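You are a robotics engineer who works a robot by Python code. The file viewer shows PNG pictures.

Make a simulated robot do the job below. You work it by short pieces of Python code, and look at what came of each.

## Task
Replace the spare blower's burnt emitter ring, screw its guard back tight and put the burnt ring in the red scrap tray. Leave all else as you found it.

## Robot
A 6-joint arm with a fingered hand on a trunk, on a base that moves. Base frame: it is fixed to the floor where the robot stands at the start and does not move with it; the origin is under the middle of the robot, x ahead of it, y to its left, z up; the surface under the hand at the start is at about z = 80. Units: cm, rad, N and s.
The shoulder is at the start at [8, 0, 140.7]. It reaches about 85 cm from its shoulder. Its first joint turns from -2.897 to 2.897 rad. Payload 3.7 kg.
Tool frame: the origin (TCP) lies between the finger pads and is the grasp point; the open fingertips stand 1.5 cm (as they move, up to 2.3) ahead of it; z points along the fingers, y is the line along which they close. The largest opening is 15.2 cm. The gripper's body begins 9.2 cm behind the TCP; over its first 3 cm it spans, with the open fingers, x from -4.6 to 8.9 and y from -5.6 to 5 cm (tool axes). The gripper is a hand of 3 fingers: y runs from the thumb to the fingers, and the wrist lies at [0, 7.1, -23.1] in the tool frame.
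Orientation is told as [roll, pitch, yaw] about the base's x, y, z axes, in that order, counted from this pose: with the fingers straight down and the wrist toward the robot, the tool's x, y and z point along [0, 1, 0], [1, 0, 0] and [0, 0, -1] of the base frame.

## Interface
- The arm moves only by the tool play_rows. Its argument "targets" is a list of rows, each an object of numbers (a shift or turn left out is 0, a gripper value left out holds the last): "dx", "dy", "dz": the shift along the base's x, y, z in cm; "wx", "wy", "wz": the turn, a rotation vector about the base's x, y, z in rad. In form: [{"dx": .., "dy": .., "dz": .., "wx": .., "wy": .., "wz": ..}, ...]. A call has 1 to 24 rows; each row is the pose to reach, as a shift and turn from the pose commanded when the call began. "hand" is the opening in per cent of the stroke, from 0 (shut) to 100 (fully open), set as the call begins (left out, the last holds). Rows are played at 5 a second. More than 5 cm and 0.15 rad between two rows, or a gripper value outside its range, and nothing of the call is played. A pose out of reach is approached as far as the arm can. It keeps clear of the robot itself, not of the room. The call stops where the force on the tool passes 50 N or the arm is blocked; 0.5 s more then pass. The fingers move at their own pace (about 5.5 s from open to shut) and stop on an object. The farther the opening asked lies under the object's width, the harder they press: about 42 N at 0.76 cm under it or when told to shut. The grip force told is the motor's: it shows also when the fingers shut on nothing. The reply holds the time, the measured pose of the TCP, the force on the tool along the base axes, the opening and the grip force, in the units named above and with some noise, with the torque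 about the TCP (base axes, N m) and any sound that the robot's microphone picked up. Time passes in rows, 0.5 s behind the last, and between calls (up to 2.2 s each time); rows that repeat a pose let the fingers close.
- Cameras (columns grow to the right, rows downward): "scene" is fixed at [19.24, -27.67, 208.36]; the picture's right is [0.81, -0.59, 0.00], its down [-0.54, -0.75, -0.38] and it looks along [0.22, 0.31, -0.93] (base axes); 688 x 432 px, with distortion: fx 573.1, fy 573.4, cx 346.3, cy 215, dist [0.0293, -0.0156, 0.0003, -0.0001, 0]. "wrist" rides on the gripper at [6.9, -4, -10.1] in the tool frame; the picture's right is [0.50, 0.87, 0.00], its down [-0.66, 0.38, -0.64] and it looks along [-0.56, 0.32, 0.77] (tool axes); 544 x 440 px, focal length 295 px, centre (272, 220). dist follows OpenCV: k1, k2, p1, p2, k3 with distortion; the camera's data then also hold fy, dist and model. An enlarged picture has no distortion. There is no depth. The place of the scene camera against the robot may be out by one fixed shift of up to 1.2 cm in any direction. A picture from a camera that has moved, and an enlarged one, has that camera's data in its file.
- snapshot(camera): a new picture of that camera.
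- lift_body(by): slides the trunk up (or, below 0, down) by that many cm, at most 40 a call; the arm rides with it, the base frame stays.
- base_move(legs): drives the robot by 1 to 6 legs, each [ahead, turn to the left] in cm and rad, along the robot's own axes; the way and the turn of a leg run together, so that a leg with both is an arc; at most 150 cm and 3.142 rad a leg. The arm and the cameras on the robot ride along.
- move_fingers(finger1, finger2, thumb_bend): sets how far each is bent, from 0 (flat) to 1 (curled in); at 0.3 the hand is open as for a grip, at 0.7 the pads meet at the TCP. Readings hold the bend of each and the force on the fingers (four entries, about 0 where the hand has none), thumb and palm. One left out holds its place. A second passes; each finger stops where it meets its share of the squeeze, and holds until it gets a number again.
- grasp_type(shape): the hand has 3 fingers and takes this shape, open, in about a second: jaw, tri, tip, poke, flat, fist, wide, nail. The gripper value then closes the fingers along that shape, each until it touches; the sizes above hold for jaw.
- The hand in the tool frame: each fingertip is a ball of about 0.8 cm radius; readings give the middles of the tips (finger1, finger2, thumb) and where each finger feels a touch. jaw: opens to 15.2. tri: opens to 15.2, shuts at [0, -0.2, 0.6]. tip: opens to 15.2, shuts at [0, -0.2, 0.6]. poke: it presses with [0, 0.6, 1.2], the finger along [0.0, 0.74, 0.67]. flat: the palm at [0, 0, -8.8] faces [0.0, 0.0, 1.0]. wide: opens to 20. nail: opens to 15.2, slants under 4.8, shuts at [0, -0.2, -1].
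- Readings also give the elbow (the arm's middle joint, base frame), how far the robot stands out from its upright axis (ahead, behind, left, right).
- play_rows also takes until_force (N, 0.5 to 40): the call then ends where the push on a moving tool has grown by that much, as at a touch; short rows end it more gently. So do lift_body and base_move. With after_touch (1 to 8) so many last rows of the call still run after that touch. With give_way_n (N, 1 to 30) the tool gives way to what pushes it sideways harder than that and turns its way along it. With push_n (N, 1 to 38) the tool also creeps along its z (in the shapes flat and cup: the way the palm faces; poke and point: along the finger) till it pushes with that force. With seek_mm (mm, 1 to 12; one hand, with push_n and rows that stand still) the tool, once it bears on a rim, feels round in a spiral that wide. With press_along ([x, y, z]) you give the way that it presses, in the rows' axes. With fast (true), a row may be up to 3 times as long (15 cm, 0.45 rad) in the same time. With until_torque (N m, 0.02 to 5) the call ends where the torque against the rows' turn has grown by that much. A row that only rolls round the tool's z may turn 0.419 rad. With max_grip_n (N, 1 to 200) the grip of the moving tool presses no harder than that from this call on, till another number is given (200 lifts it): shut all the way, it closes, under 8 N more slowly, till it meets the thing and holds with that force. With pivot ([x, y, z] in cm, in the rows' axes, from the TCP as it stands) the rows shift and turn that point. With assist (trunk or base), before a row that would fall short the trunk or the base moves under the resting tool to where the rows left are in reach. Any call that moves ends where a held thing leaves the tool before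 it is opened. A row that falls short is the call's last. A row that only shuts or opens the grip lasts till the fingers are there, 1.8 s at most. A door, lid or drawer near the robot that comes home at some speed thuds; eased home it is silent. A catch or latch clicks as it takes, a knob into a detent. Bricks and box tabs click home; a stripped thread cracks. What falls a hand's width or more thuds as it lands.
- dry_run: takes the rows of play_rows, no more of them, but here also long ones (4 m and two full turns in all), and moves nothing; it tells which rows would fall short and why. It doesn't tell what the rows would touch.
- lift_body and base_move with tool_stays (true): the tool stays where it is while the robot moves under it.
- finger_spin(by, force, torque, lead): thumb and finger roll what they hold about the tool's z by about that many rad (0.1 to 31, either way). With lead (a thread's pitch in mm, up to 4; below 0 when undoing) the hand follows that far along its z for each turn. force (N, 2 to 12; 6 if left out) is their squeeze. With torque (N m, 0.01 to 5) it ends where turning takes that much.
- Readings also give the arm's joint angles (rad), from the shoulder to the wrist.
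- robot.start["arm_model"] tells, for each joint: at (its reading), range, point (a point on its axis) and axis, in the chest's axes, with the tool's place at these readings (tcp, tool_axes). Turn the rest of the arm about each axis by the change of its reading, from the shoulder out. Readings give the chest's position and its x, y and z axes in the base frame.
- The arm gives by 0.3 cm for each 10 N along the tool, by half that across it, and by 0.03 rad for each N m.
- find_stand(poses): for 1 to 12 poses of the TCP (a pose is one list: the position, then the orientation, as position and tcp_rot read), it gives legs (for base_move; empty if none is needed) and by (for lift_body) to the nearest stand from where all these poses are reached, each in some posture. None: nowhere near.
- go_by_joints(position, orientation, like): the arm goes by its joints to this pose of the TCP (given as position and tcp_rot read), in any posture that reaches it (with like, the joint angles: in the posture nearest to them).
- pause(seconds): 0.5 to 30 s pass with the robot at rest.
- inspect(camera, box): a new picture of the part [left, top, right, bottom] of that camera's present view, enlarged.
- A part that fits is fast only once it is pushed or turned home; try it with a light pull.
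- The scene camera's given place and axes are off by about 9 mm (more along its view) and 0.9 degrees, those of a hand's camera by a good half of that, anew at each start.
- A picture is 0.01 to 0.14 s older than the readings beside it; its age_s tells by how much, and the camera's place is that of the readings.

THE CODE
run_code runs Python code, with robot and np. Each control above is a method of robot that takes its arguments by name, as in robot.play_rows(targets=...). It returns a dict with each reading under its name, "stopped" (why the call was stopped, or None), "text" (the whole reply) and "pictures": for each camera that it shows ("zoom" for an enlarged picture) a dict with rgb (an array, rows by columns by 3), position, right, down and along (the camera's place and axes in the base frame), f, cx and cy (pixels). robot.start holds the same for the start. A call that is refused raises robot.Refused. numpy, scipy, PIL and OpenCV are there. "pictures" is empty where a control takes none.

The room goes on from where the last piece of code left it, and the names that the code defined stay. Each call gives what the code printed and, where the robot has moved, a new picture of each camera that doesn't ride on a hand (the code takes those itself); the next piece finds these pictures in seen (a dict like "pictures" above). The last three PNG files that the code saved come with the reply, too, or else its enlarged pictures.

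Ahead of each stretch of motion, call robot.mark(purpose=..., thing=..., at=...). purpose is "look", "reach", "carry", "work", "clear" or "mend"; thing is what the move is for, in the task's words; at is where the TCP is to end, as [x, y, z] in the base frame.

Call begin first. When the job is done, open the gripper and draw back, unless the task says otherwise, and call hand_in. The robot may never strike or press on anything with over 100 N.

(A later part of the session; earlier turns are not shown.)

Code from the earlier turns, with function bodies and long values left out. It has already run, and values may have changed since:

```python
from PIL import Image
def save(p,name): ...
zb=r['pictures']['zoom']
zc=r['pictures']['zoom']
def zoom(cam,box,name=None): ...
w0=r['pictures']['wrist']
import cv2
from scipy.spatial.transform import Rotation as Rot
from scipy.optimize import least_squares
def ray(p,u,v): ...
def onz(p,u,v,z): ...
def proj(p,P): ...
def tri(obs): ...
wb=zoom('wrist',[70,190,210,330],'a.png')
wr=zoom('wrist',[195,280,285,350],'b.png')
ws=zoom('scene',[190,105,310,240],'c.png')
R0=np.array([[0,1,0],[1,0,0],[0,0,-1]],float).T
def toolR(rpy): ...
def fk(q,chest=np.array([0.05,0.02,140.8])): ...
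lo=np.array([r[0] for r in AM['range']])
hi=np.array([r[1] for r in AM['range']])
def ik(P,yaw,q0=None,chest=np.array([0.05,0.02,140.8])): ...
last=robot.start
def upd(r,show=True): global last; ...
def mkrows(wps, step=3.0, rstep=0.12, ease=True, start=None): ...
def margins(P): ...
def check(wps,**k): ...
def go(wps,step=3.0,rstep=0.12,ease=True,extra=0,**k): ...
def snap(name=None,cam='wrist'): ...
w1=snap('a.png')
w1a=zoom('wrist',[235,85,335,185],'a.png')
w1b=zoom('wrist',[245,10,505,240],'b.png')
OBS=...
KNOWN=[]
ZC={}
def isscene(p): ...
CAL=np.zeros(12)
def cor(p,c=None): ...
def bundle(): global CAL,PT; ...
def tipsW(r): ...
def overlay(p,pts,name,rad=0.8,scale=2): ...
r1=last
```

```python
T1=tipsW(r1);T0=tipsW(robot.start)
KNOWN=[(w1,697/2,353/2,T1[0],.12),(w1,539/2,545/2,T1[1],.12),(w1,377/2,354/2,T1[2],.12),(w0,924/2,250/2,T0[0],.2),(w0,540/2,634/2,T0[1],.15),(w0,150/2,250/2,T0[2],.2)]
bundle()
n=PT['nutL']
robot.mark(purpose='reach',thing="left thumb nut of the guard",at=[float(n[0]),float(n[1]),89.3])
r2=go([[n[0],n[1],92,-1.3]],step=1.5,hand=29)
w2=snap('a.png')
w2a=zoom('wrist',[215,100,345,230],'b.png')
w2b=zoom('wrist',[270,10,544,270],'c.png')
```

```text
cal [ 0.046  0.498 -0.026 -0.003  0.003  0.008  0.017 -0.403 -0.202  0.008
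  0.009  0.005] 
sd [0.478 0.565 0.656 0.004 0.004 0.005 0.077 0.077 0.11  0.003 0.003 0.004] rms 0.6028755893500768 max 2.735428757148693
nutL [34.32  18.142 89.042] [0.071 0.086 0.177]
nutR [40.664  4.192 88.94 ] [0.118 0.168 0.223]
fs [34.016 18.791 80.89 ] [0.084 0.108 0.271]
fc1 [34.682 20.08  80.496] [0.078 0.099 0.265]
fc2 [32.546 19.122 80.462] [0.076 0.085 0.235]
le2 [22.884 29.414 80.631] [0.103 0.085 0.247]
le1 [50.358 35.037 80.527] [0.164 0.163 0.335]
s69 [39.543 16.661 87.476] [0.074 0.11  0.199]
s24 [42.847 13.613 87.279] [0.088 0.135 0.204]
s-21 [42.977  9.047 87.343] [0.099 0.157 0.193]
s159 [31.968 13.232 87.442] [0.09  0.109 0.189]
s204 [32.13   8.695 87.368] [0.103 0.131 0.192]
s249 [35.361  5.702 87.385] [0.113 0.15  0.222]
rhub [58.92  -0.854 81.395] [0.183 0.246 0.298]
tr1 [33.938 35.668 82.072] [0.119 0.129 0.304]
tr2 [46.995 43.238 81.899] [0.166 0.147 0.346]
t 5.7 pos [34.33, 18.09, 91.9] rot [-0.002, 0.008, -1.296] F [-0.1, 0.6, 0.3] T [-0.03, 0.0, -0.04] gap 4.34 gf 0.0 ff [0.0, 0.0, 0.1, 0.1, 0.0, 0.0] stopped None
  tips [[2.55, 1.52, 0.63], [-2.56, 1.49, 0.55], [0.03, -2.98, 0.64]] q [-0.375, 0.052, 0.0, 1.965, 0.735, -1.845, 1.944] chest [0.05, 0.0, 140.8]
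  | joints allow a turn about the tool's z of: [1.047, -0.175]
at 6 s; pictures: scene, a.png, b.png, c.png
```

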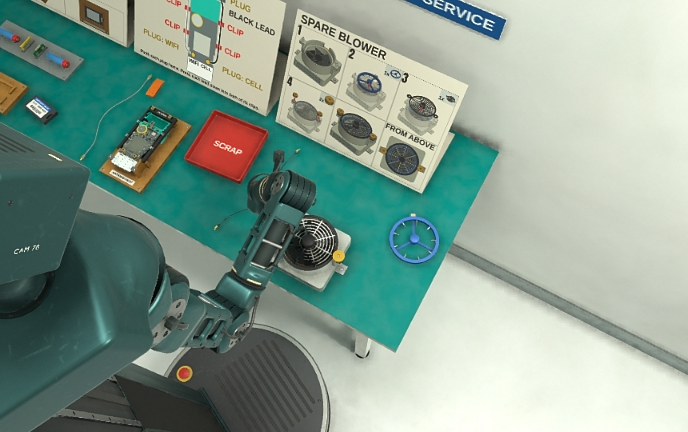

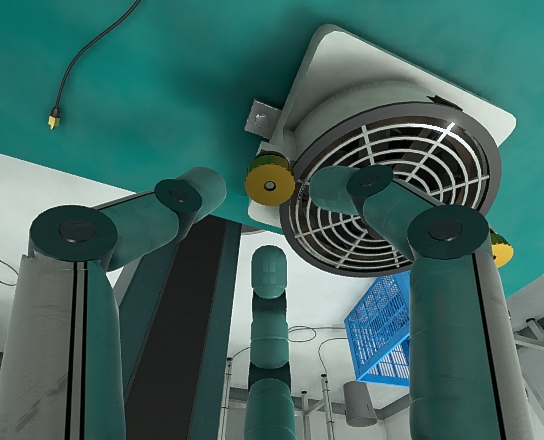

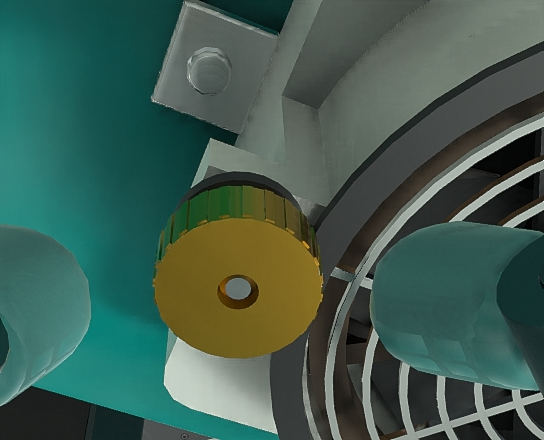

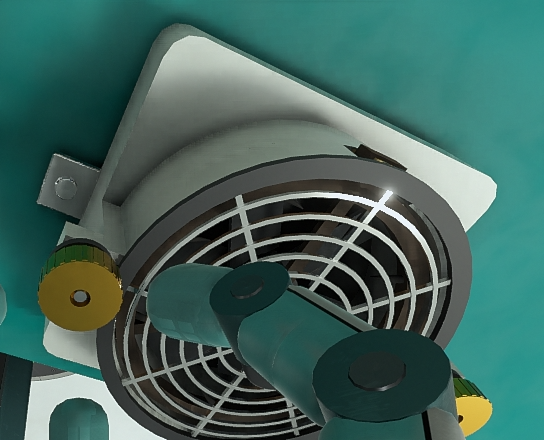

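```python
OBS['nutL'].append((w2a,238,291.5));OBS['fs'].append((w2a,208,72));OBS['fc1'].append((w2a,186,1));OBS['fc2'].append((w2a,152,99))
OBS['le2'].append((w2,53,122));OBS['s69'].append((w2b,239,196));OBS['s24'].append((w2b,389,192));OBS['s-21'].append((w2b,450,282));OBS['s159'].append((w2b,124,383));OBS['s204'].append((w2b,193,435))
bundle()
n=PT['nutL'];c=cor(w2a)
for uv in [(153,290),(323,290),(238,218),(238,358)]:print('r',np.linalg.norm(onz(c,*uv,n[2])-n))
e=onz(c,238,218,n[2])
for h in (1,1.2,1.4,1.6):print(h,proj(c,e-[0,0,h]))
def fitcircle(p,uvs,z):
    P=np.array([onz(cor(p),u,v,z)[:2] for u,v in uvs])
    s=least_squares(lambda x:np.linalg.norm(P-x[:2],axis=1)-x[2],np.r_[P.mean(0),3]);return s.x,abs(s.fun).max().round(2)
for z in (87.4,87.6,87.8,88):
    print(z,fitcircle(w1b,[(290,121),(453,240),(230,430),(100,320),(420,172),(150,197)],z),fitcircle(wb,[(103,250),(401,295),(300,360),(160,333),(330,207)],z))
print((PT['nutL']+PT['nutR'])/2)
```

```text
cal [-0.132  0.484  0.265 -0.003  0.004  0.008  0.076 -0.466 -0.211  0.003
  0.007  0.006] 
sd [0.471 0.558 0.619 0.004 0.004 0.005 0.069 0.069 0.105 0.003 0.002 0.004] rms 0.6315259392131869 max 2.8759170077969283
nutL [34.325 18.145 89.206] [0.068 0.077 0.149]
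nutR [40.604  4.235 89.175] [0.112 0.153 0.187]
fs [34.006 18.782 81.07 ] [0.079 0.093 0.245]
fc1 [34.657 20.06  80.68 ] [0.072 0.085 0.24 ]
fc2 [32.55  19.123 80.662] [0.07  0.073 0.194]
le2 [22.925 29.393 80.779] [0.096 0.069 0.203]
le1 [50.314 34.984 80.724] [0.159 0.161 0.313]
s69 [39.51  16.678 87.654] [0.067 0.099 0.165]
s24 [42.779 13.627 87.508] [0.079 0.121 0.164]
s-21 [42.924  9.094 87.539] [0.089 0.142 0.154]
s159 [31.968 13.276 87.58 ] [0.085 0.096 0.153]
s204 [32.097  8.765 87.528] [0.097 0.116 0.152]
s249 [35.325  5.747 87.61 ] [0.108 0.136 0.188]
rhub [58.773 -0.817 81.732] [0.168 0.227 0.245]
tr1 [33.96  35.648 82.201] [0.114 0.124 0.28 ]
tr2 [46.976 43.169 82.071] [0.163 0.146 0.326]
r 1.3061435057363278
r 1.2985458486218668
r 1.2343528358810092
r 1.3101268742965975
1 [238.235 185.562]
1.2 [238.296 179.474]
1.4 [238.355 173.506]
1.6 [238.413 167.656]
87.4 (array([37.328, 11.12 ,  6.527]), np.float64(0.15)) (array([37.349, 10.67 ,  6.722]), np.float64(0.39))
87.6 (array([37.366, 11.257,  6.458]), np.float64(0.15)) (array([37.35 , 10.957,  6.674]), np.float64(0.38))
87.8 (array([37.405, 11.393,  6.39 ]), np.float64(0.14)) (array([37.352, 11.245,  6.625]), np.float64(0.38))
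88 (array([37.444, 11.529,  6.321]), np.float64(0.14)) (array([37.353, 11.532,  6.577]), np.float64(0.38))
[37.465 11.19  89.191]
at 6 s; pictures: none, as the robot has not moved
```

```python
r3=go([[n[0],n[1],89.35,-1.3]],step=1.0,hand=23,until_force=4)
w3a=zoom('wrist',[215,140,325,250],'a.png')
if not r3['stopped']:
    robot.mark(purpose='work',thing="unscrew the guard's left thumb nut",at=[float(n[0]),float(n[1]),90.3])
    r4=upd(robot.finger_spin(by=-6.28,lead=-1.5))
    w4a=zoom('wrist',[215,140,325,250],'b.png');w4=snap('c.png')
```

```text
t 7.1 pos [34.16, 18.13, 89.62] rot [-0.001, -0.003, -1.304] F [0.1, -0.1, 1.5] T [0.0, 0.0, -0.02] gap 3.41 gf 0.0 ff [0.0, 0.1, 0.1, 0.1, 0.0, 0.1] stopped None
  tips [[2.26, 1.37, 0.55], [-2.17, 1.31, 0.52], [0.03, -2.48, 0.59]] q [-0.386, 0.03, 0.0, 1.895, 0.707, -1.768, 1.892] chest [0.05, 0.01, 140.8]
  | joints allow a turn about the tool's z of: [1.047, -0.349]
t 50.4 pos [34.07, 18.2, 90.43] rot [0.006, -0.001, -1.998] F [0.2, 0.3, -0.2] T [0.03, 0.03, 0.06] gap 0.45 gf 8.8 ff [7.6, 9.1, 0.0, 0.0, 10.1, 0.1] stopped the grip shut on nothing
  tips [[1.28, 0.69, 0.7], [-1.18, 0.74, 0.69], [0.01, -1.15, 0.72]] q [-0.469, -0.087, 0.0, 2.061, 0.414, -1.405, 2.519] chest [0.06, 0.0, 140.79]
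  | mean force: [-1.12, 0.75, 2.17]
  | touch: [[1.05, 0.81, 1.57], [-1.14, 0.57, 1.68], [0.21, -1.27, 1.58]]
  | fingers rolled: -3.142
  | strokes: 6
  | stopped: the grip shut on nothing
at 50 s; pictures: scene, a.png, b.png, c.png
```

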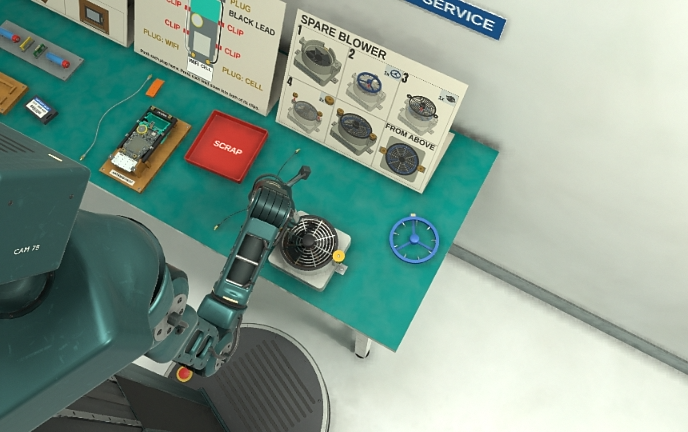

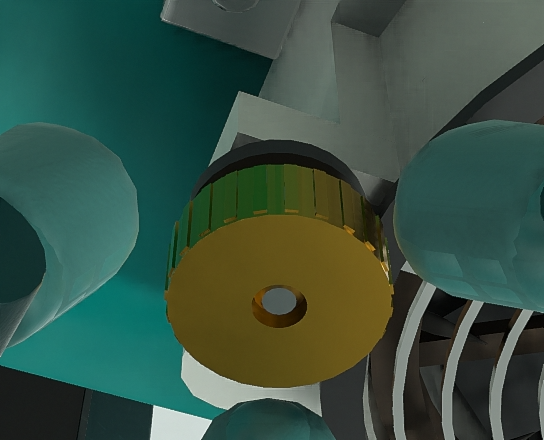

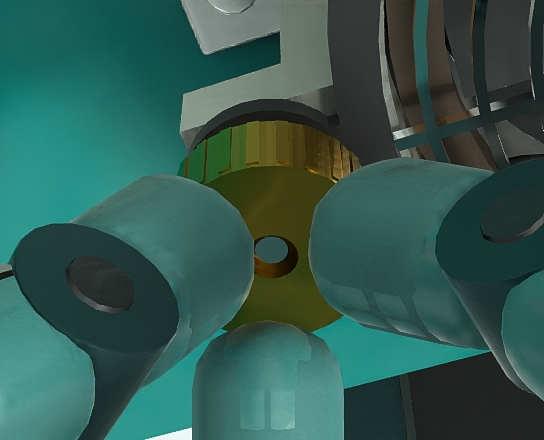

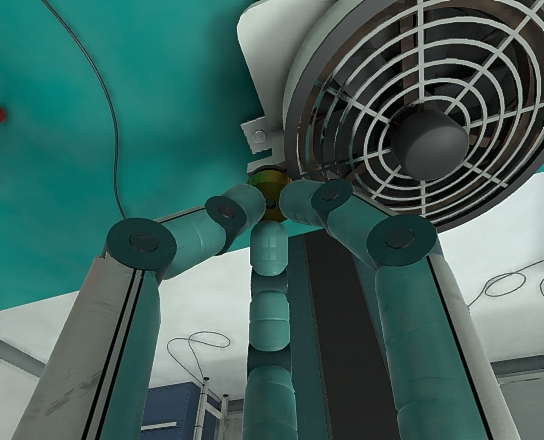

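```python
print(r4['text'])
w4b=zoom('wrist',[250,180,294,224],'a.png')
w4c=zoom('wrist',[230,0,544,250],'b.png')
def yawrange(P,ch):
    q=np.array(last['joint angles']);out=[]
    ys=np.arange(-2.8,4,0.3)
    q,e=ik(np.array(P),-2.4,q,chest=np.array(ch))
    for y in ys:
        q,e=ik(np.array(P),y,q,chest=np.array(ch))
        m=np.minimum(q-lo,hi-q);m[2]=9;m[3]=min(m[3],q[3]-.235);out.append(round(float(m.min()),2) if e<.1 else -9)
    return ' '.join(f'{y:.1f}:{m}' for y,m in zip(ys,out))
for ch in ([0,0,147.5],[-3,0,147.5],[-5,0,147.5]):
    print(ch)
    print(' L',yawrange([34.3,18.1,89.5],ch));print(' R',yawrange([40.6,4.2,89.5],ch))
```

```text
t: 50.4
position: [34.07, 18.2, 90.43]
tcp_rot: [0.006, -0.001, -1.998]
force: [0.2, 0.3, -0.2]
mean force: [-1.12, 0.75, 2.17]
wrist_torque: [0.03, 0.03, 0.06]
finger_gap: 0.45
finger_force: 8.8
shape: tip
bend: [0.66, 0.67, 0.7]
finger forces: [7.6, 9.1, 0.0, 0.0, 10.1, 0.1]
fingertips: [[1.28, 0.69, 0.7], [-1.18, 0.74, 0.69], [0.01, -1.15, 0.72]]
touch: [[1.05, 0.81, 1.57], [-1.14, 0.57, 1.68], [0.21, -1.27, 1.58]]
joint angles: [-0.469, -0.087, 0.0, 2.061, 0.414, -1.405, 2.519]
elbow: [8.43, -0.03, 106.58]
trunk travel left (down, up): [-76.8, 7.2]
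robot x, y, heading: [0.03, 0.43, 0.0]
stands out: [45.1, 26.8, 30.4, 30.4]
chest position: [0.06, 0.0, 140.79]
chest axes: [[1.0, 0.0, -0.0001], [0.0, 1.0, 0.0], [0.0001, 0.0, 1.0]]
fingers rolled: -3.142
strokes: 6
stopped: the grip shut on nothing
[0, 0, 147.5]
 L -2.8:-0.53 -2.5:-0.08 -2.2:0.36 -1.9:0.73 -1.6:0.62 -1.3:0.43 -1.0:0.25 -0.7:0.09 -0.4:-0.05 -0.1:-0.16 0.2:-0.24 0.5:-0.27 0.8:-0.27 1.1:-0.22 1.4:-0.13 1.7:-0.01 2.0:0.13 2.3:0.3 2.6:0.49 2.9:0.68 3.2:0.62 3.5:0.23 3.8:-0.23
 R -2.8:0.18 -2.5:0.58 -2.2:0.71 -1.9:0.52 -1.6:0.33 -1.3:0.16 -1.0:0.01 -0.7:-0.11 -0.4:-0.2 -0.1:-0.25 0.2:-0.26 0.5:-0.23 0.8:-0.16 1.1:-0.05 1.4:0.08 1.7:0.24 2.0:0.42 2.3:0.61 2.6:0.76 2.9:0.4 3.2:-0.03 3.5:-0.48 3.8:-0.88
[-3, 0, 147.5]
 L -2.8:-0.45 -2.5:-0.01 -2.2:0.42 -1.9:0.77 -1.6:0.61 -1.3:0.42 -1.0:0.25 -0.7:0.09 -0.4:-0.04 -0.1:-0.14 0.2:-0.2 0.5:-0.23 0.8:-0.22 1.1:-0.17 1.4:-0.08 1.7:0.04 2.0:0.19 2.3:0.36 2.6:0.54 2.9:0.73 3.2:0.55 3.5:0.15 3.8:-0.3
 R -2.8:0.19 -2.5:0.58 -2.2:0.72 -1.9:0.54 -1.6:0.36 -1.3:0.19 -1.0:0.05 -0.7:-0.06 -0.4:-0.14 -0.1:-0.19 0.2:-0.2 0.5:-0.17 0.8:-0.1 1.1:-0.0 1.4:0.13 1.7:0.28 2.0:0.45 2.3:0.64 2.6:0.74 2.9:0.38 3.2:-0.05 3.5:-0.49 3.8:-0.88
[-5, 0, 147.5]
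 L -2.8:-0.41 -2.5:0.03 -2.2:0.45 -1.9:0.78 -1.6:0.6 -1.3:0.42 -1.0:0.25 -0.7:0.1 -0.4:-0.02 -0.1:-0.11 0.2:-0.17 0.5:-0.19 0.8:-0.17 1.1:-0.12 1.4:-0.04 1.7:0.08 2.0:0.23 2.3:0.39 2.6:0.57 2.9:0.76 3.2:0.51 3.5:0.11 3.8:-0.34
 R -2.8:0.2 -2.5:0.59 -2.2:0.73 -1.9:0.55 -1.6:0.38 -1.3:0.22 -1.0:0.08 -0.7:-0.02 -0.4:-0.09 -0.1:-0.13 0.2:-0.14 0.5:-0.11 0.8:-0.06 1.1:0.04 1.4:0.16 1.7:0.31 2.0:0.48 2.3:0.66 2.6:0.73 2.9:0.36 3.2:-0.06 3.5:-0.5 3.8:-0.89
at 50 s; pictures: a.png, b.png
```

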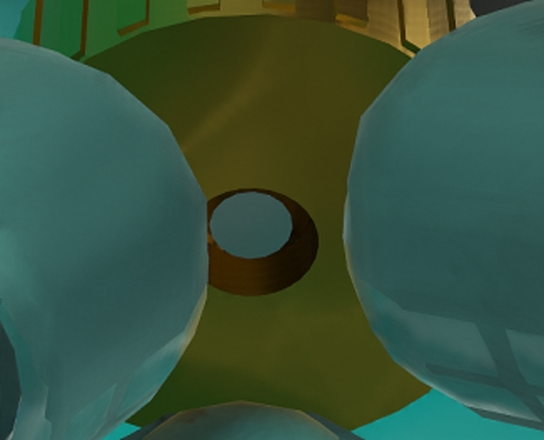

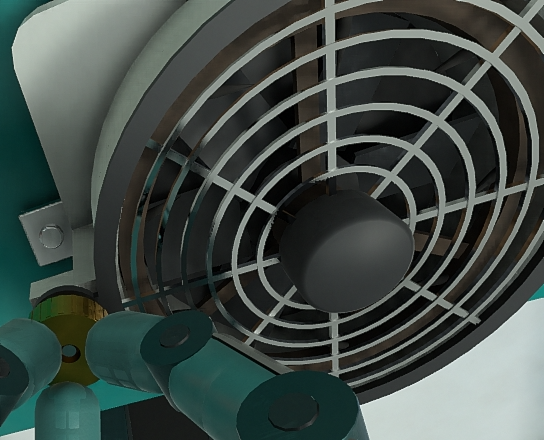

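```python
OBS['nutL'].append((w3a,279.5,305.5))
OBS['studL']=[(w1a,227,304.5),(w2a,238,288),(w3a,279.5,301),(w4b,251,225)]
OBS['fs'].append((w4c,51,237));OBS['fc1'].append((w4c,19,217));OBS['fc2'].append((w4c,39,265));OBS['s69'].append((w4c,149,142))
bundle()
st=PT['studL']
def depth(p,hole,stud,z):
    c=cor(p);S=onz(c,*stud,z)
    s=least_squares(lambda h:proj(c,S+[0,0,h[0]])-hole,[0.1]);return S,s.x
print(depth(w3a,(279.5,305.5),(279.5,301),st[2]),depth(w2a,(238,291.5),(238,288),st[2]),depth(w4b,(252,242.5),(251,225),st[2]))
print(tipsW(r4),np.array(r4['position'])+np.array(r4['touch'])@toolR(r4['tcp_rot']).T)
overlay(w4,tipsW(r4),'a.png')
```

```text
cal [-0.046  0.489 -0.195 -0.003  0.005  0.008  0.222 -0.519 -0.289  0.
  0.006  0.007] 
sd [0.464 0.558 0.569 0.004 0.004 0.004 0.059 0.07  0.103 0.002 0.002 0.003] rms 0.8713753929466902 max 3.977100611984921
nutL [34.447 18.018 89.262] [0.055 0.059 0.133]
nutR [40.729  4.079 89.188] [0.094 0.118 0.17 ]
fs [34.086 18.645 80.928] [0.062 0.058 0.187]
fc1 [34.749 19.959 80.641] [0.058 0.054 0.183]
fc2 [32.65  19.024 80.613] [0.056 0.051 0.159]
le2 [22.985 29.333 80.723] [0.094 0.069 0.187]
le1 [50.502 34.961 80.632] [0.152 0.147 0.3  ]
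s69 [39.65  16.571 87.611] [0.052 0.055 0.134]
s24 [42.914 13.506 87.499] [0.066 0.087 0.15 ]
s-21 [43.059  8.956 87.537] [0.074 0.102 0.14 ]
s159 [32.058 13.152 87.57 ] [0.065 0.074 0.137]
s204 [32.188  8.623 87.531] [0.073 0.09  0.137]
s249 [35.431  5.599 87.605] [0.088 0.108 0.168]
rhub [58.961 -1.001 81.761] [0.15  0.17  0.223]
tr1 [34.08  35.64  82.084] [0.114 0.123 0.269]
tr2 [47.156 43.192 81.954] [0.154 0.138 0.315]
studL [34.482 18.014 89.148] [0.053 0.048 0.134]
(array([34.395, 17.883, 89.148]), array([0.083])) (array([34.433, 18.053, 89.148]), array([0.099])) (array([34.571, 18.025, 89.148]), array([0.142]))
[[34.953 17.039 89.738]
 [32.693 18.013 89.734]
 [34.559 19.24  89.709]] [[34.698 17.022 88.867]
 [32.805 18.148 88.744]
 [34.795 19.263 88.85 ]]
at 50 s; pictures: a.png
```

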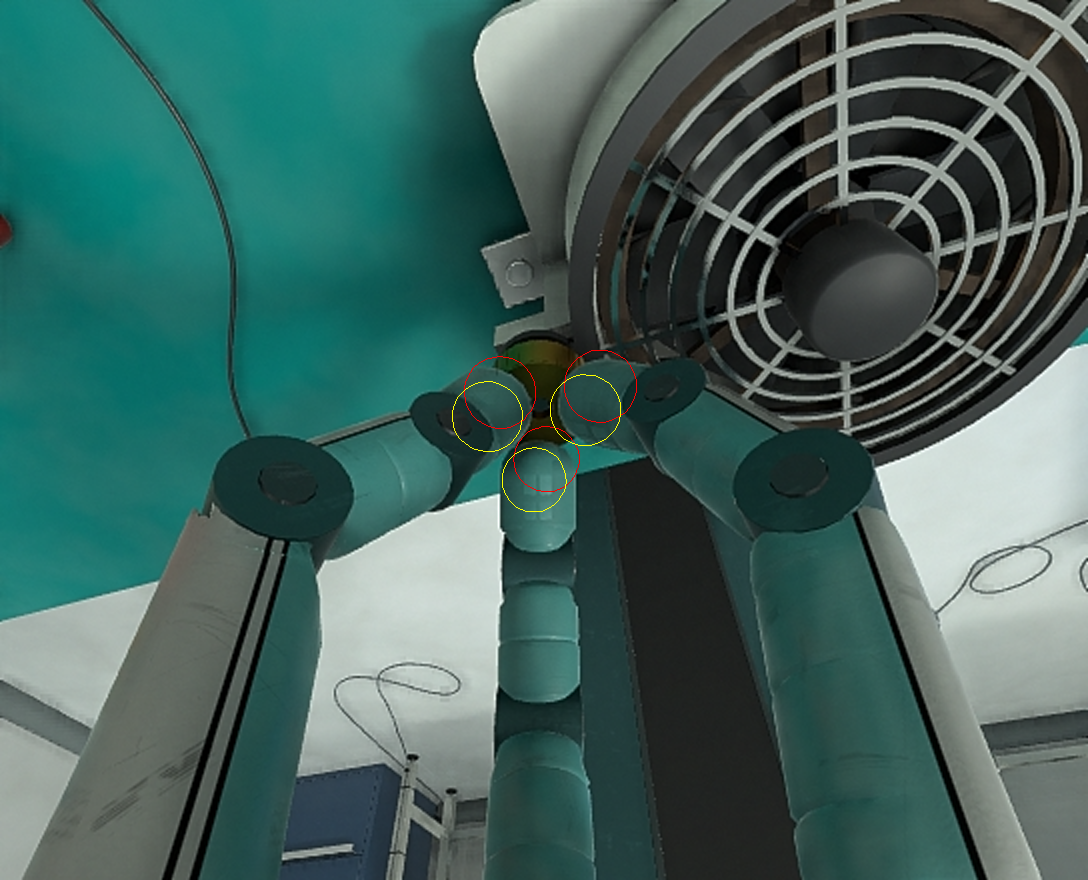

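```python
r=robot.snapshot(camera='wrist');print(r['text'])
for p,rr in ((w0,robot.start),(w1,r1),(w1a,r1),(w2,r2),(w2a,r2),(w3a,r3),(w4,r4),(w4b,r4),(r['pictures']['wrist'],r4)):
    R=toolR(rr['tcp_rot']);print(R.T@(p['position']-np.array(rr['position'])),R.T@p['along'],R.T@p['right'],p['f'],p['cx'],p['cy'])
zoom('wrist',[200,140,340,280],'a.png')
```

```text
taken
[  7.034  -4.053 -10.281] [-0.559  0.321  0.764] [0.499 0.867 0.001] 294.6 272.0 220.0
[  6.928  -3.958 -10.021] [-0.558  0.319  0.766] [0.499 0.867 0.002] 294.6 272.0 220.0
[  6.928  -3.958 -10.021] [-0.558  0.319  0.766] [0.499 0.867 0.002] 1296.2 214.8 594.0
[  6.858  -4.065 -10.302] [-0.559  0.321  0.765] [0.499 0.866 0.   ] 294.6 272.0 220.0
[  6.858  -4.065 -10.302] [-0.559  0.321  0.765] [0.499 0.866 0.   ] 997.1 244.9 406.2
[  6.905  -3.916 -10.169] [-0.557  0.319  0.767] [0.499 0.867 0.002] 1178.3 280.0 320.0
[  7.138  -4.113 -10.081] [-0.557  0.321  0.766] [0.5   0.866 0.   ] 294.6 272.0 220.0
[  7.138  -4.113 -10.081] [-0.557  0.321  0.766] [0.5   0.866 0.   ] 2945.9 272.0 400.0
[  7.138  -4.113 -10.081] [-0.557  0.321  0.766] [0.5   0.866 0.   ] 294.6 272.0 220.0
at 50 s; pictures: a.png
```

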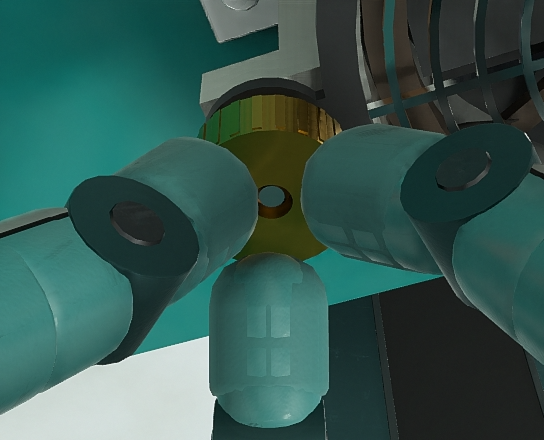

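```python
CT=np.array([6.93,-4.0,-10.14])
al=np.array([-0.5575,0.3205,0.766]);al/=np.linalg.norm(al);ri=np.array([.4995,.8663,0.0]);ri-=al*(ri@al);ri/=np.linalg.norm(ri)
AT=np.array([ri,np.cross(al,ri),al]).T
def tcp_of(p):
    A=np.array([p['right'],p['down'],p['along']]).T;R=A@AT.T
    return p['position']-R@CT,Rot.from_matrix(R@R0.T).as_euler('xyz'),R
def tipsP(p,r):
    t,_,R=tcp_of(p);return t+np.array(r['fingertips'])@R.T
for p in (w0,w1,w2,w3a,w4):print(tcp_of(p)[:2])
T1=tipsP(w1,r1);T0=tipsP(w0,robot.start)
KNOWN=[]
bundle()
KNOWN=[(w1,697/2,353/2,T1[0],.12),(w1,539/2,545/2,T1[1],.12),(w1,377/2,354/2,T1[2],.12),(w0,924/2,250/2,T0[0],.2),(w0,540/2,634/2,T0[1],.15),(w0,150/2,250/2,T0[2],.2)]
bundle()
overlay(w4a,tipsP(w4,r4),'a.png');overlay(w3a,tipsP(w3a,r3),'b.png')
```

```text
(array([ 41.723,  42.971, 105.069]), array([-0.003, -0.002,  0.   ]))
(array([34.433, 18.736, 96.45 ]), array([ 0.002, -0.001, -1.403]))
(array([34.233, 18.116, 92.077]), array([-0.004,  0.007, -1.296]))
(array([34.16 , 18.058, 89.64 ]), array([-0.001, -0.002, -1.304]))
(array([34.315, 18.209, 90.366]), array([ 0.007, -0.001, -1.997]))
cal [ 0.028  0.464 -0.723 -0.002  0.005  0.007  0.326 -0.298 -0.671 -0.002
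  0.006  0.006] 
sd [0.465 0.554 0.647 0.004 0.004 0.004 0.067 0.271 0.331 0.003 0.003 0.003] rms 0.79060656713578 max 3.4358181379357013
nutL [34.519 17.956 89.676] [0.058 0.062 0.436]
nutR [40.806  3.997 89.675] [0.1   0.122 0.458]
fs [34.14  18.576 81.352] [0.065 0.06  0.461]
fc1 [34.802 19.892 81.062] [0.061 0.056 0.46 ]
fc2 [32.709 18.96  81.058] [0.059 0.053 0.458]
le2 [23.028 29.286 81.141] [0.096 0.071 0.465]
le1 [50.588 34.956 81.049] [0.158 0.151 0.527]
s69 [39.722 16.504 88.054] [0.059 0.058 0.441]
s24 [43.    13.454 87.937] [0.075 0.089 0.45 ]
s-21 [43.149  8.897 87.979] [0.084 0.105 0.447]
s159 [32.126 13.08  88.007] [0.069 0.076 0.442]
s204 [32.258  8.545 87.978] [0.078 0.093 0.444]
s249 [35.503  5.515 88.081] [0.093 0.112 0.457]
rhub [59.058 -1.065 82.283] [0.164 0.178 0.495]
tr1 [34.144 35.628 82.46 ] [0.115 0.125 0.496]
tr2 [47.234 43.206 82.35 ] [0.159 0.144 0.531]
studL [34.533 17.931 89.542] [0.055 0.05  0.435]
cal [-0.041  0.483 -0.274 -0.003  0.005  0.007  0.214 -0.535 -0.316 -0.
  0.007  0.007] 
sd [0.464 0.557 0.57  0.004 0.004 0.004 0.059 0.07  0.102 0.002 0.002 0.003] rms 0.8669328800778698 max 4.059536489080176
nutL [34.458 18.023 89.259] [0.054 0.059 0.132]
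nutR [40.75   4.073 89.194] [0.094 0.118 0.169]
fs [34.099 18.644 80.918] [0.062 0.058 0.186]
fc1 [34.762 19.96  80.632] [0.058 0.054 0.182]
fc2 [32.663 19.024 80.608] [0.056 0.051 0.158]
le2 [22.99  29.337 80.716] [0.094 0.069 0.186]
le1 [50.52  34.976 80.634] [0.152 0.147 0.3  ]
s69 [39.669 16.573 87.605] [0.052 0.055 0.133]
s24 [42.937 13.509 87.499] [0.066 0.087 0.148]
s-21 [43.085  8.954 87.54 ] [0.074 0.102 0.138]
s159 [32.071 13.15  87.57 ] [0.065 0.074 0.136]
s204 [32.203  8.617 87.533] [0.073 0.09  0.136]
s249 [35.449  5.593 87.606] [0.088 0.108 0.167]
rhub [58.997 -1.005 81.772] [0.15  0.17  0.222]
tr1 [34.088 35.651 82.081] [0.114 0.123 0.269]
tr2 [47.168 43.211 81.955] [0.154 0.138 0.314]
studL [34.485 18.012 89.128] [0.053 0.048 0.133]
at 50 s; pictures: a.png, b.png
```

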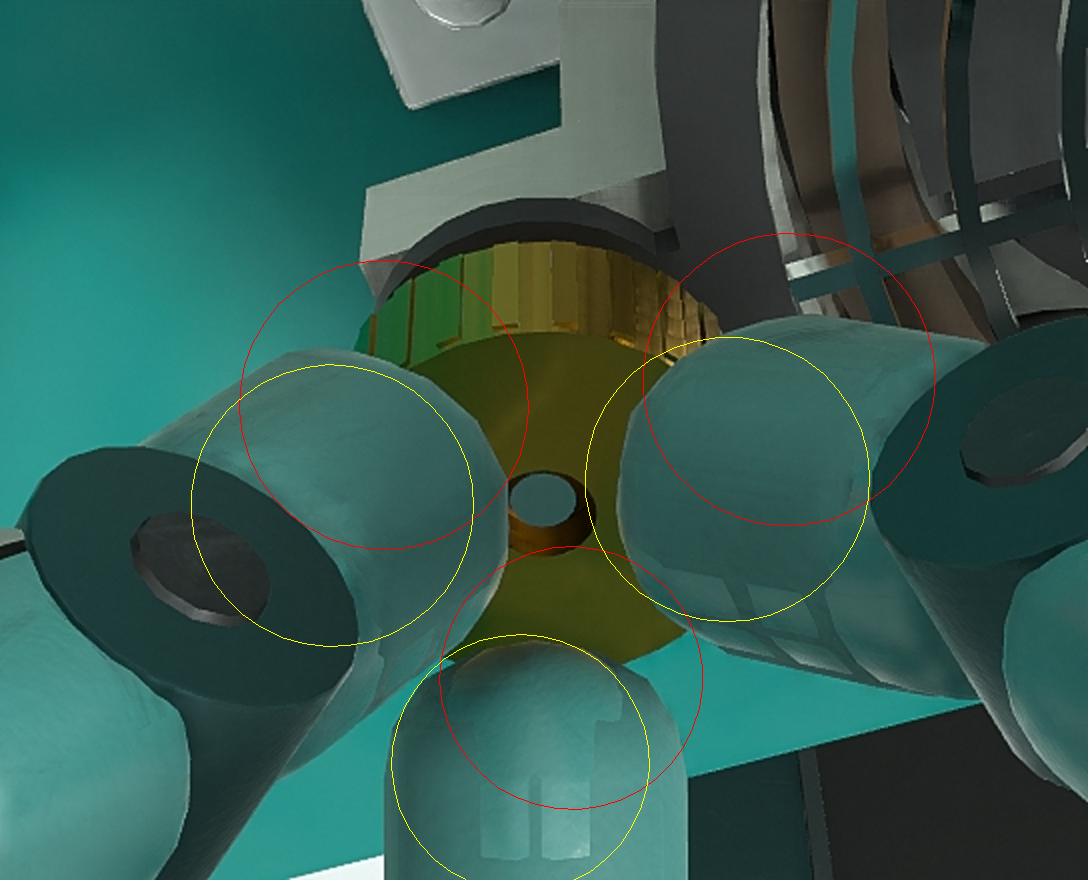

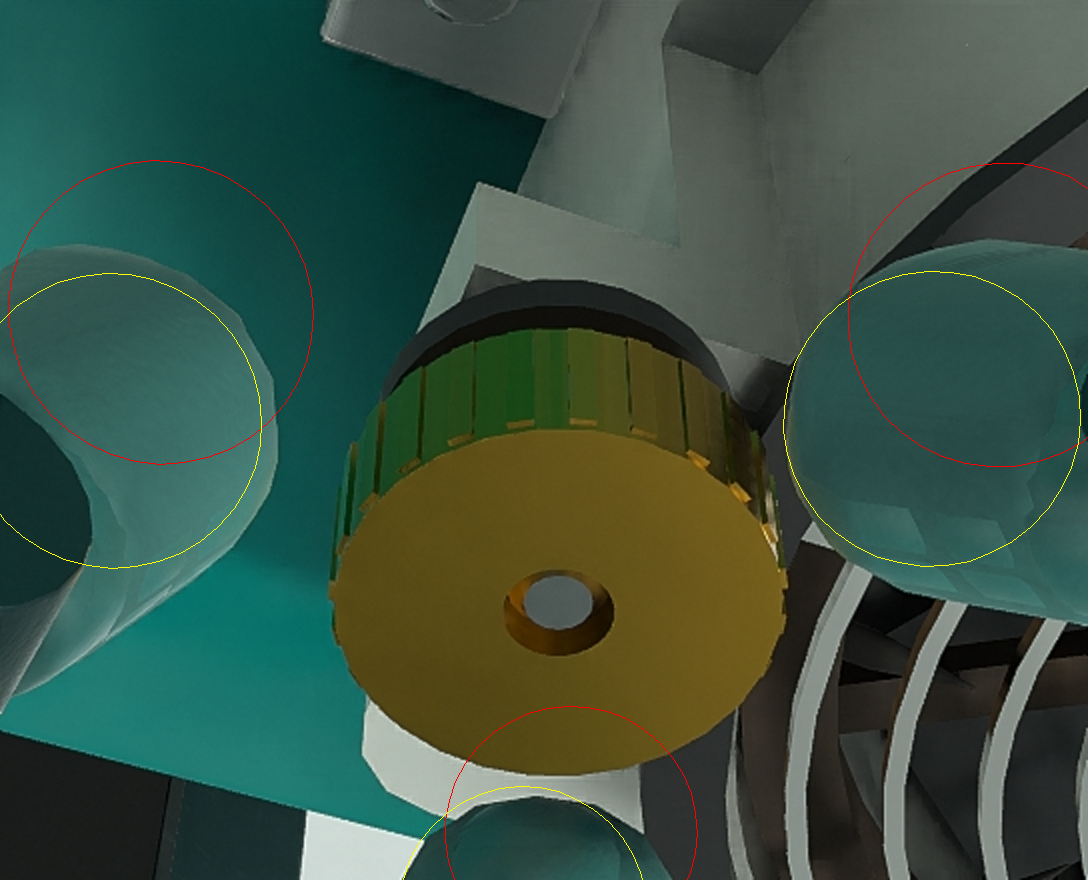

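```python
POFF={};PREAD={}
def key(p): return tuple(np.round(p['position'],2))
def reg(p,r): PREAD[key(p)]=(np.array(r['position'])-tcp_of(p)[0])/2
for p,rr in ((w0,robot.start),(w1,r1),(w2,r2),(w3a,r3),(w4,r4)):reg(p,rr)
def cor(p,c=None,off=None):
    c=CAL if c is None else c
    k=c[:6] if isscene(p) else c[6:]
    A=np.array([p['right'],p['down'],p['along']],float).T
    B=A@Rot.from_rotvec(k[3:]).as_matrix()
    if off is None: off=POFF.get(key(p),PREAD.get(key(p),0))
    q=dict(p);q['position']=np.array(p['position'])+A@k[:3]+off;q['right'],q['down'],q['along']=B.T
    return q
PRI={}
def bundle(show=None):
    global CAL,PT,POFF
    names=list(OBS);X0=np.array([tri([(cor(p),u,v) for p,u,v in OBS[n]])[0] for n in names])
    keys=sorted({key(p) for n in names for p,u,v in OBS[n] if not isscene(p)});nk=len(keys)
    sig=np.r_[.6,.6,.9,[.009]*3,.3,.3,.4,[.0055]*3]
    def f(x):
        c=x[:12];O=dict(zip(keys,x[12:12+3*nk].reshape(-1,3)));X=x[12+3*nk:].reshape(-1,3);r=list(c/sig)
        for k in keys:r+=list((O[k]-PREAD.get(k,0))/(.07 if k in PREAD else .1))
        cache={}
        for n,P in zip(names,X):
            for p,u,v in OBS[n]:
                if id(p) not in cache: cache[id(p)]=cor(p,c,O.get(key(p),0))
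                s=np.hypot(1.2,p['f']*(0.0002 if isscene(p) else 0.001))
                r+=list((proj(cache[id(p)],P)-[u,v])/s)
            if n in PRI: r+=list((P-PRI[n][0])/PRI[n][1])
        for p,u,v,P,s in KNOWN:
            r+=list((proj(cor(p,c,0),P)-[u,v])/(s*p['f']/np.linalg.norm(P-p['position'])))
        return np.array(r)
    s=least_squares(f,np.r_[CAL,np.zeros(3*nk),X0.ravel()],loss='soft_l1',f_scale=2)
    CAL=s.x[:12];POFF=dict(zip(keys,s.x[12:12+3*nk].reshape(-1,3)));PT=dict(zip(names,s.x[12+3*nk:].reshape(-1,3)))
    sd=np.sqrt(np.diag(np.linalg.inv(s.jac.T@s.jac)))
    print('cal',CAL,'rms',np.sqrt(np.mean(s.fun**2)),'max',abs(s.fun).max(),'\noffs',s.x[12:12+3*nk])
    for i,n in enumerate(names):
        if show is None or n in show: print(n,PT[n],sd[12+3*nk+3*i:15+3*nk+3*i])
T3=tipsP(w3a,r3);T4=tipsP(w4,r4)
KNOWN+=[(w4a,778/2,478/2,T4[0],.08),(w4a,536/2,780/2,T4[1],.08),(w4a,350/2,505/2,T4[2],.08),(w3a,957/2,410/2,T3[0],.08),(w3a,110/2,415/2,T3[2],.08)]
bundle()
```

```text
cal [ 0.067  0.534  0.078 -0.003  0.003  0.008  0.075 -0.491 -0.258  0.004
  0.007  0.004] rms 0.6739315801780351 max 4.673764705664129 
offs [ 0.007 -0.048 -0.114  0.038  0.131 -0.085  0.02  -0.021 -0.042  0.002
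 -0.002  0.099 -0.11  -0.05   0.052]
nutL [34.339 18.117 89.125] [0.068 0.069 0.124]
nutR [40.653  4.197 89.06 ] [0.106 0.135 0.158]
fs [34.016 18.764 80.94 ] [0.071 0.069 0.172]
fc1 [34.678 20.074 80.643] [0.066 0.065 0.169]
fc2 [32.578 19.131 80.609] [0.072 0.064 0.162]
le2 [22.923 29.398 80.752] [0.104 0.079 0.183]
le1 [50.362 35.011 80.635] [0.147 0.147 0.287]
s69 [39.551 16.671 87.588] [0.064 0.08  0.138]
s24 [42.85  13.581 87.405] [0.074 0.107 0.15 ]
s-21 [42.995  9.053 87.47 ] [0.085 0.123 0.141]
s159 [31.99  13.24  87.527] [0.084 0.087 0.135]
s204 [32.131  8.713 87.469] [0.095 0.105 0.136]
s249 [35.365  5.711 87.502] [0.104 0.122 0.156]
rhub [58.859 -0.857 81.58 ] [0.148 0.198 0.21 ]
tr1 [33.957 35.661 82.165] [0.119 0.125 0.265]
tr2 [47.004 43.198 82.016] [0.149 0.137 0.3  ]
studL [34.325 18.1   89.007] [0.07  0.065 0.122]
at 50 s; pictures: none, as the robot has not moved
```

```python
NL=np.array([34.34,18.13])
def est():
    p=snap();t,rpy,_=tcp_of(p);reg(p,last)
    return p,np.r_[(t+np.array(last['position']))/2,(rpy+np.array(last['tcp_rot']))/2]
robot.mark(purpose='mend',thing="grip the left thumb nut lower",at=[34.34,18.13,89.25])
upd(robot.play_rows(targets=[dict(dz=0)],hand=24))
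print(est()[1])
upd(robot.lift_body(by=6.5,tool_stays=True))
p,e=est();print(e)
w5a=zoom('wrist',[215,140,325,250],'a.png')
```

```text
t 51.4 pos [34.09, 18.2, 90.43] rot [0.006, -0.001, -2.0] F [0.0, 0.4, -0.2] T [0.01, -0.01, -0.03] gap 3.8 gf 0.1 ff [0.1, 0.0, 0.1, 0.0, 0.1, 0.0] stopped None
  tips [[2.28, 1.44, 0.57], [-2.33, 1.36, 0.58], [-0.03, -2.71, 0.59]] q [-0.469, -0.087, 0.0, 2.061, 0.414, -1.403, 2.519] chest [0.06, 0.01, 140.8]
  | mean force: [-0.26, -0.01, -0.39]
  | joints allow a turn about the tool's z of: [0.349, -1.047]
[34.21  18.208 90.396  0.007 -0.001 -1.999]
t 53.0 pos [34.27, 18.13, 90.37] rot [0.006, -0.001, -1.998] F [-0.1, -0.2, -0.8] T [0.0, -0.01, -0.01] gap 3.78 gf 0.0 ff [0.0, 0.1, 0.0, 0.0, 0.0, 0.0] stopped None
  tips [[2.34, 1.3, 0.63], [-2.36, 1.35, 0.54], [-0.03, -2.71, 0.59]] q [-0.469, -0.115, 0.0, 1.838, 0.443, -1.176, 2.41] chest [-0.05, 0.11, 147.22]
[34.241 18.113 90.414  0.006 -0.    -1.998]
at 53 s; pictures: scene, a.png
```

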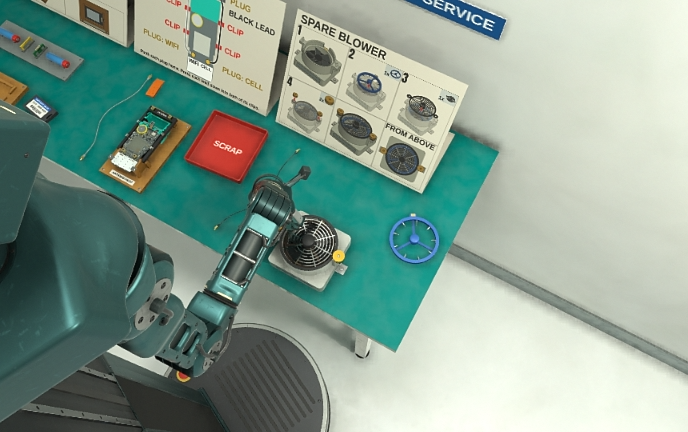

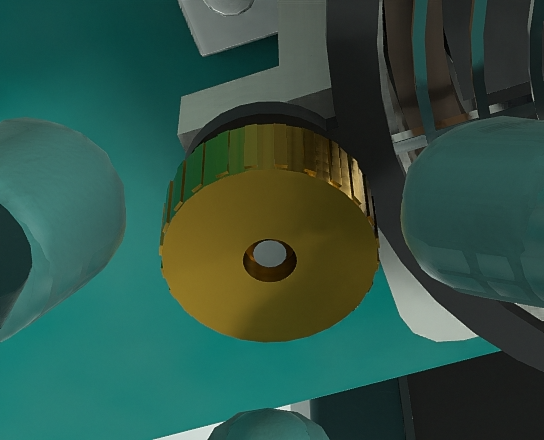

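```python
def sync():
    # take the best estimate of the pose as the commanded one
    global CMD
    p,e=est();CMD=e.copy();return p
CMD=e.copy()
def mv(wps,step=3.0,rstep=0.13,ease=True,extra=0,pre=0,show=True,dry=False,**k):
    global CMD,last
    keep=last;last=dict(keep);last['position']=CMD[:3];last['tcp_rot']=CMD[3:]
    rows,P=mkrows(wps,step,rstep,ease);last=keep
    if dry:
        print(len(rows),'rows; margins',margins(P));print(robot.dry_run(targets=rows)['text']);return
    r=upd(robot.play_rows(targets=[dict(dz=0.0)]*pre+rows+[rows[-1]]*extra,**k),show)
    if r['stopped']: sync()
    else: CMD=np.r_[P[-1,:3],0,0,P[-1,3]]
    return r
def hand(h,n=1,show=True,**k): return upd(robot.play_rows(targets=[dict(dz=0.0)]*n,hand=h,**k),show)
r=mv([[*NL,89.25,-2.4]],step=0.4,until_force=4)
p,e=est();print(e)
if not r['stopped']:
    r6=hand(0,3,max_grip_n=12);p,e=est();print(e)
w6a=zoom('wrist',[215,150,325,260],'a.png')
```

```text
t 54.5 pos [34.38, 18.12, 89.24] rot [-0.001, 0.006, -2.401] F [0.4, 0.9, 0.4] T [0.03, 0.01, 0.02] gap 3.78 gf 0.2 ff [0.0, 0.1, 0.1, 0.0, 0.0, 0.1] stopped None
  tips [[2.34, 1.3, 0.63], [-2.36, 1.35, 0.54], [-0.03, -2.71, 0.59]] q [-0.562, -0.145, 0.0, 1.824, 0.138, -0.988, 2.929] chest [-0.03, 0.12, 147.21]
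  | joints allow a turn about the tool's z of: [0.0, -1.745]
[34.422 18.151 89.274  0.     0.005 -2.4  ]
t 56.1 pos [34.41, 18.06, 89.29] rot [0.003, 0.005, -2.399] F [0.0, 0.0, 0.1] T [-0.02, -0.01, 0.01] gap 2.23 gf 12.0 ff [9.9, 9.9, 0.0, 0.0, 10.5, 0.0] stopped None
  tips [[1.67, 0.97, 0.51], [-1.68, 0.96, 0.48], [-0.05, -1.72, 0.53]] q [-0.562, -0.145, 0.0, 1.822, 0.138, -0.986, 2.925] chest [-0.03, 0.12, 147.21]
  | mean force: [0.03, 0.08, -0.05]
  | touch: [[1.07, 0.64, 0.47], [-1.11, 0.71, 0.52], [0.02, -1.16, 0.53]]
  | joints allow a turn about the tool's z of: [0.0, -1.745]
[34.421 18.125 89.258  0.002  0.006 -2.397]
at 56 s; pictures: scene, a.png
```

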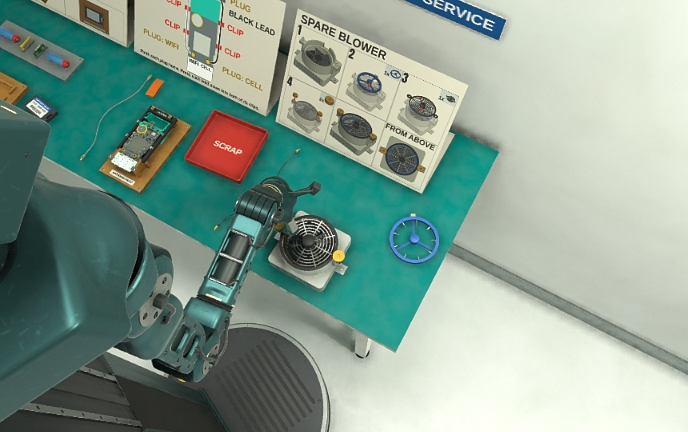

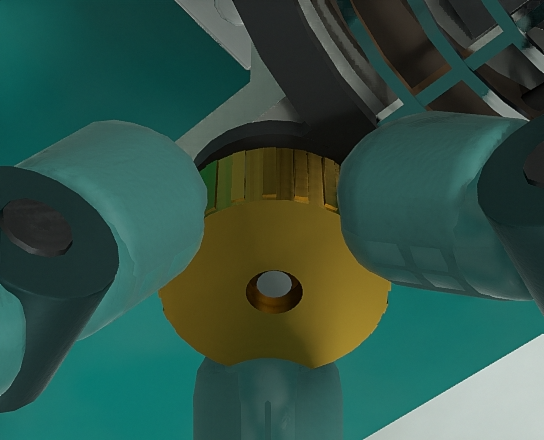

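```python
robot.mark(purpose='work',thing="unscrew the guard's left thumb nut",at=[34.34,18.13,90.1])
def roll(yaw,dz=0.0,rate=0.25,pre=0,extra=0,show=False,**k):
    global CMD
    a=yaw-CMD[5];n=int(np.ceil(abs(a)/rate))+1
    w=np.ones(n);w[0]=w[-1]=.5;u=np.cumsum(w)/w.sum()
    rows=[dict(wz=float(a*x),dz=float(dz*x)) for x in u]
    r=upd(robot.play_rows(targets=[dict(dz=0.0)]*pre+rows+[rows[-1]]*extra,**k),show)
    if r['stopped']: print('STOPPED',r['stopped']);sync()
    else: CMD[5]=yaw;CMD[2]+=dz
    return r
try:
    r7=roll(-0.7,0.04,extra=2,show=True)
except robot.Refused as ex:
    print('refused',ex)
    r7=roll(-0.7,0.0,extra=2,show=True)
p,e=est();print(e)
w7a=zoom('wrist',[215,150,325,260],'a.png')
```

```text
t 58.2 pos [34.3, 18.23, 89.2] rot [0.006, 0.006, -0.703] F [-1.3, 1.7, -0.2] T [0.0, 0.0, -0.03] gap 2.29 gf 12.0 ff [9.9, 9.8, 0.1, 0.0, 11.0, 0.0] stopped None
  tips [[1.67, 0.97, 0.51], [-1.64, 0.86, 0.51], [-0.05, -1.72, 0.53]] q [-0.398, 0.134, 0.0, 1.508, 0.667, -1.922, 1.244] chest [-0.07, 0.16, 147.21]
  | mean force: [-1.93, 1.16, 0.54]
  | touch: [[1.11, 0.61, 0.53], [-1.24, 0.69, 0.5], [-0.02, -1.22, 0.48]]
  | joints allow a turn about the tool's z of: [1.745, -0.175]
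[34.34  18.157 89.296  0.005  0.006 -0.702]
at 58 s; pictures: scene, a.png
```

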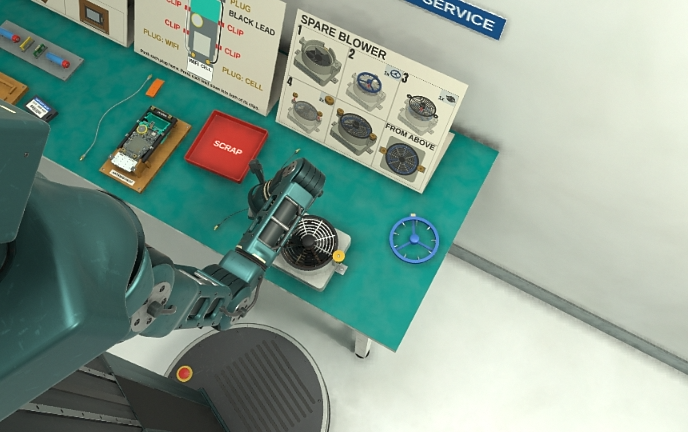

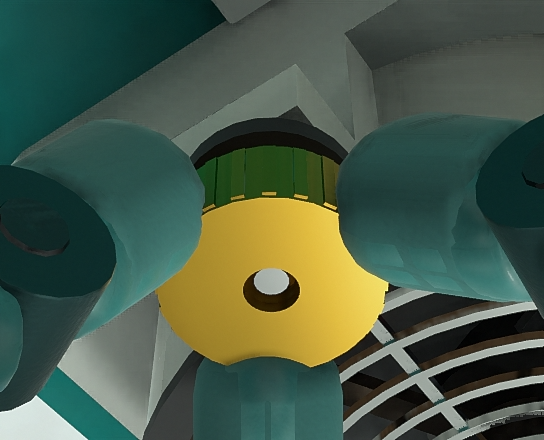

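```python
def undo_stroke(y0,y1,rise=0.04,pull=0.12):
    r=roll(y0,-undo_stroke.p,rate=0.35,pre=1,hand=24)
    if r['stopped']: return r,None
    r=roll(y1,rise+pull,rate=0.28,pre=1,extra=2,hand=0,max_grip_n=12);undo_stroke.p=pull
    z=zoom('wrist',[215,150,325,260])
    print(r['t'],'tcp',(tcp_of(z)[0]+r['position'])/2,'F',r.get('mean force'),'T',r['wrist_torque'],'gap',r['finger_gap'],r['finger forces'],[l for l in r['text'].splitlines() if 'sound' in l or 'heard' in l])
    return r,z
undo_stroke.p=0
for nm in 'ab':
    r,z=undo_stroke(-2.4,-0.7);save(z,nm+'.png')
```

```text
64.2 tcp [34.34  18.158 89.395] F [-1.29, -0.39, -0.87] T [0.01, -0.02, -0.03] gap 2.21 [10.2, 11.0, 0.0, 0.0, 9.0, 0.0] []
70.1 tcp [34.332 18.119 89.472] F [-1.77, 0.81, 0.24] T [-0.01, 0.01, -0.04] gap 2.03 [10.6, 10.3, 0.0, 0.1, 10.7, 0.0] []
at 70 s; pictures: scene, a.png, b.png
```

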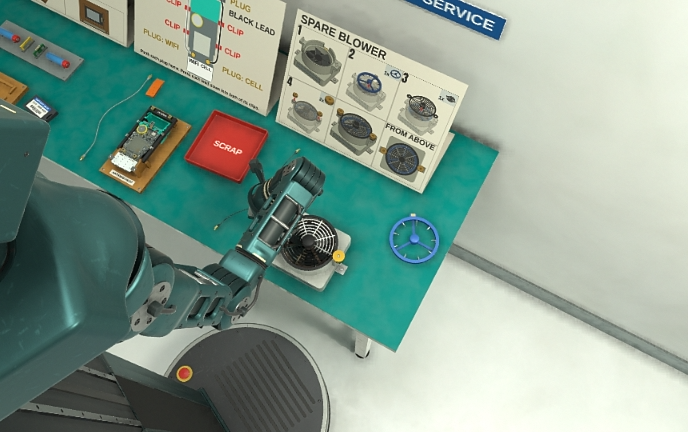

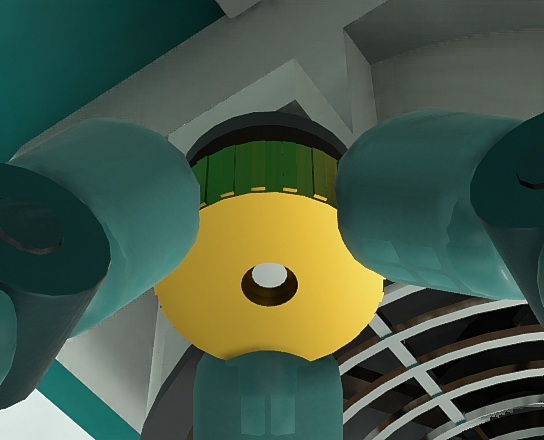

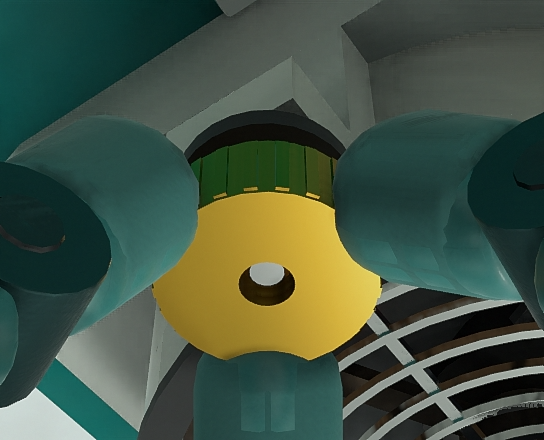

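```python
def edges(z):
    im=np.asarray(z['rgb']).astype(float)
    Y=(im[...,0]>170)&(im[...,0]-im[...,2]>70)
    lab=cv2.connectedComponentsWithStats(cv2.morphologyEx(Y.astype('uint8'),cv2.MORPH_OPEN,np.ones((9,9),'uint8')))
    i=1+lab[2][1:,4].argmax();cx,cy=lab[3][i];x=int(round(cx))
    m=(lab[1]==i)[:,x-25:x+26];top=m.argmax(0).mean();bot=(m.shape[0]-m[::-1].argmax(0)).mean()
    g=im[:,x-10:x+11].mean((1,2));d=g[2:]-g[:-2];t=int(top)
    a=max(0,t-150);ear=a+1+d[a:t-60].argmin()
    return round(cx,1),round(top,1),round(bot,1),int(ear),round(top-ear,1)
print(edges(w7a),edges(z),r['touch'])
prev=edges(z)[-1]
undo_stroke.p+=0.22
nL=3
for i in range(4):
    r,z=undo_stroke(-2.4,-0.7,rise=0.02);nL+=1;ed=edges(z);print(nL,ed,r['touch'])
    if ed[-1]-prev>4 or r['stopped']: break
    prev=ed[-1]
save(z,'a.png')
```

```text
(np.float64(293.2), np.float64(200.1), np.float64(358.9), 112, np.float64(88.1)) (np.float64(302.8), np.float64(197.8), np.float64(353.3), 119, np.float64(78.8)) [[1.04, 0.63, 0.6], [-1.18, 0.63, 0.53], [0.15, -1.24, 0.62]]
76.2 tcp [34.354 18.093 89.234] F [-1.64, 0.98, -0.86] T [0.0, -0.01, 0.0] gap 2.18 [9.9, 9.8, 0.0, 0.0, 10.0, 0.1] []
4 (np.float64(310.1), np.float64(208.0), np.float64(364.6), 125, np.float64(83.0)) [[0.9, 0.68, 0.64], [-1.18, 0.6, 0.67], [0.06, -1.37, 0.62]]
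at 76 s; pictures: scene, a.png
```

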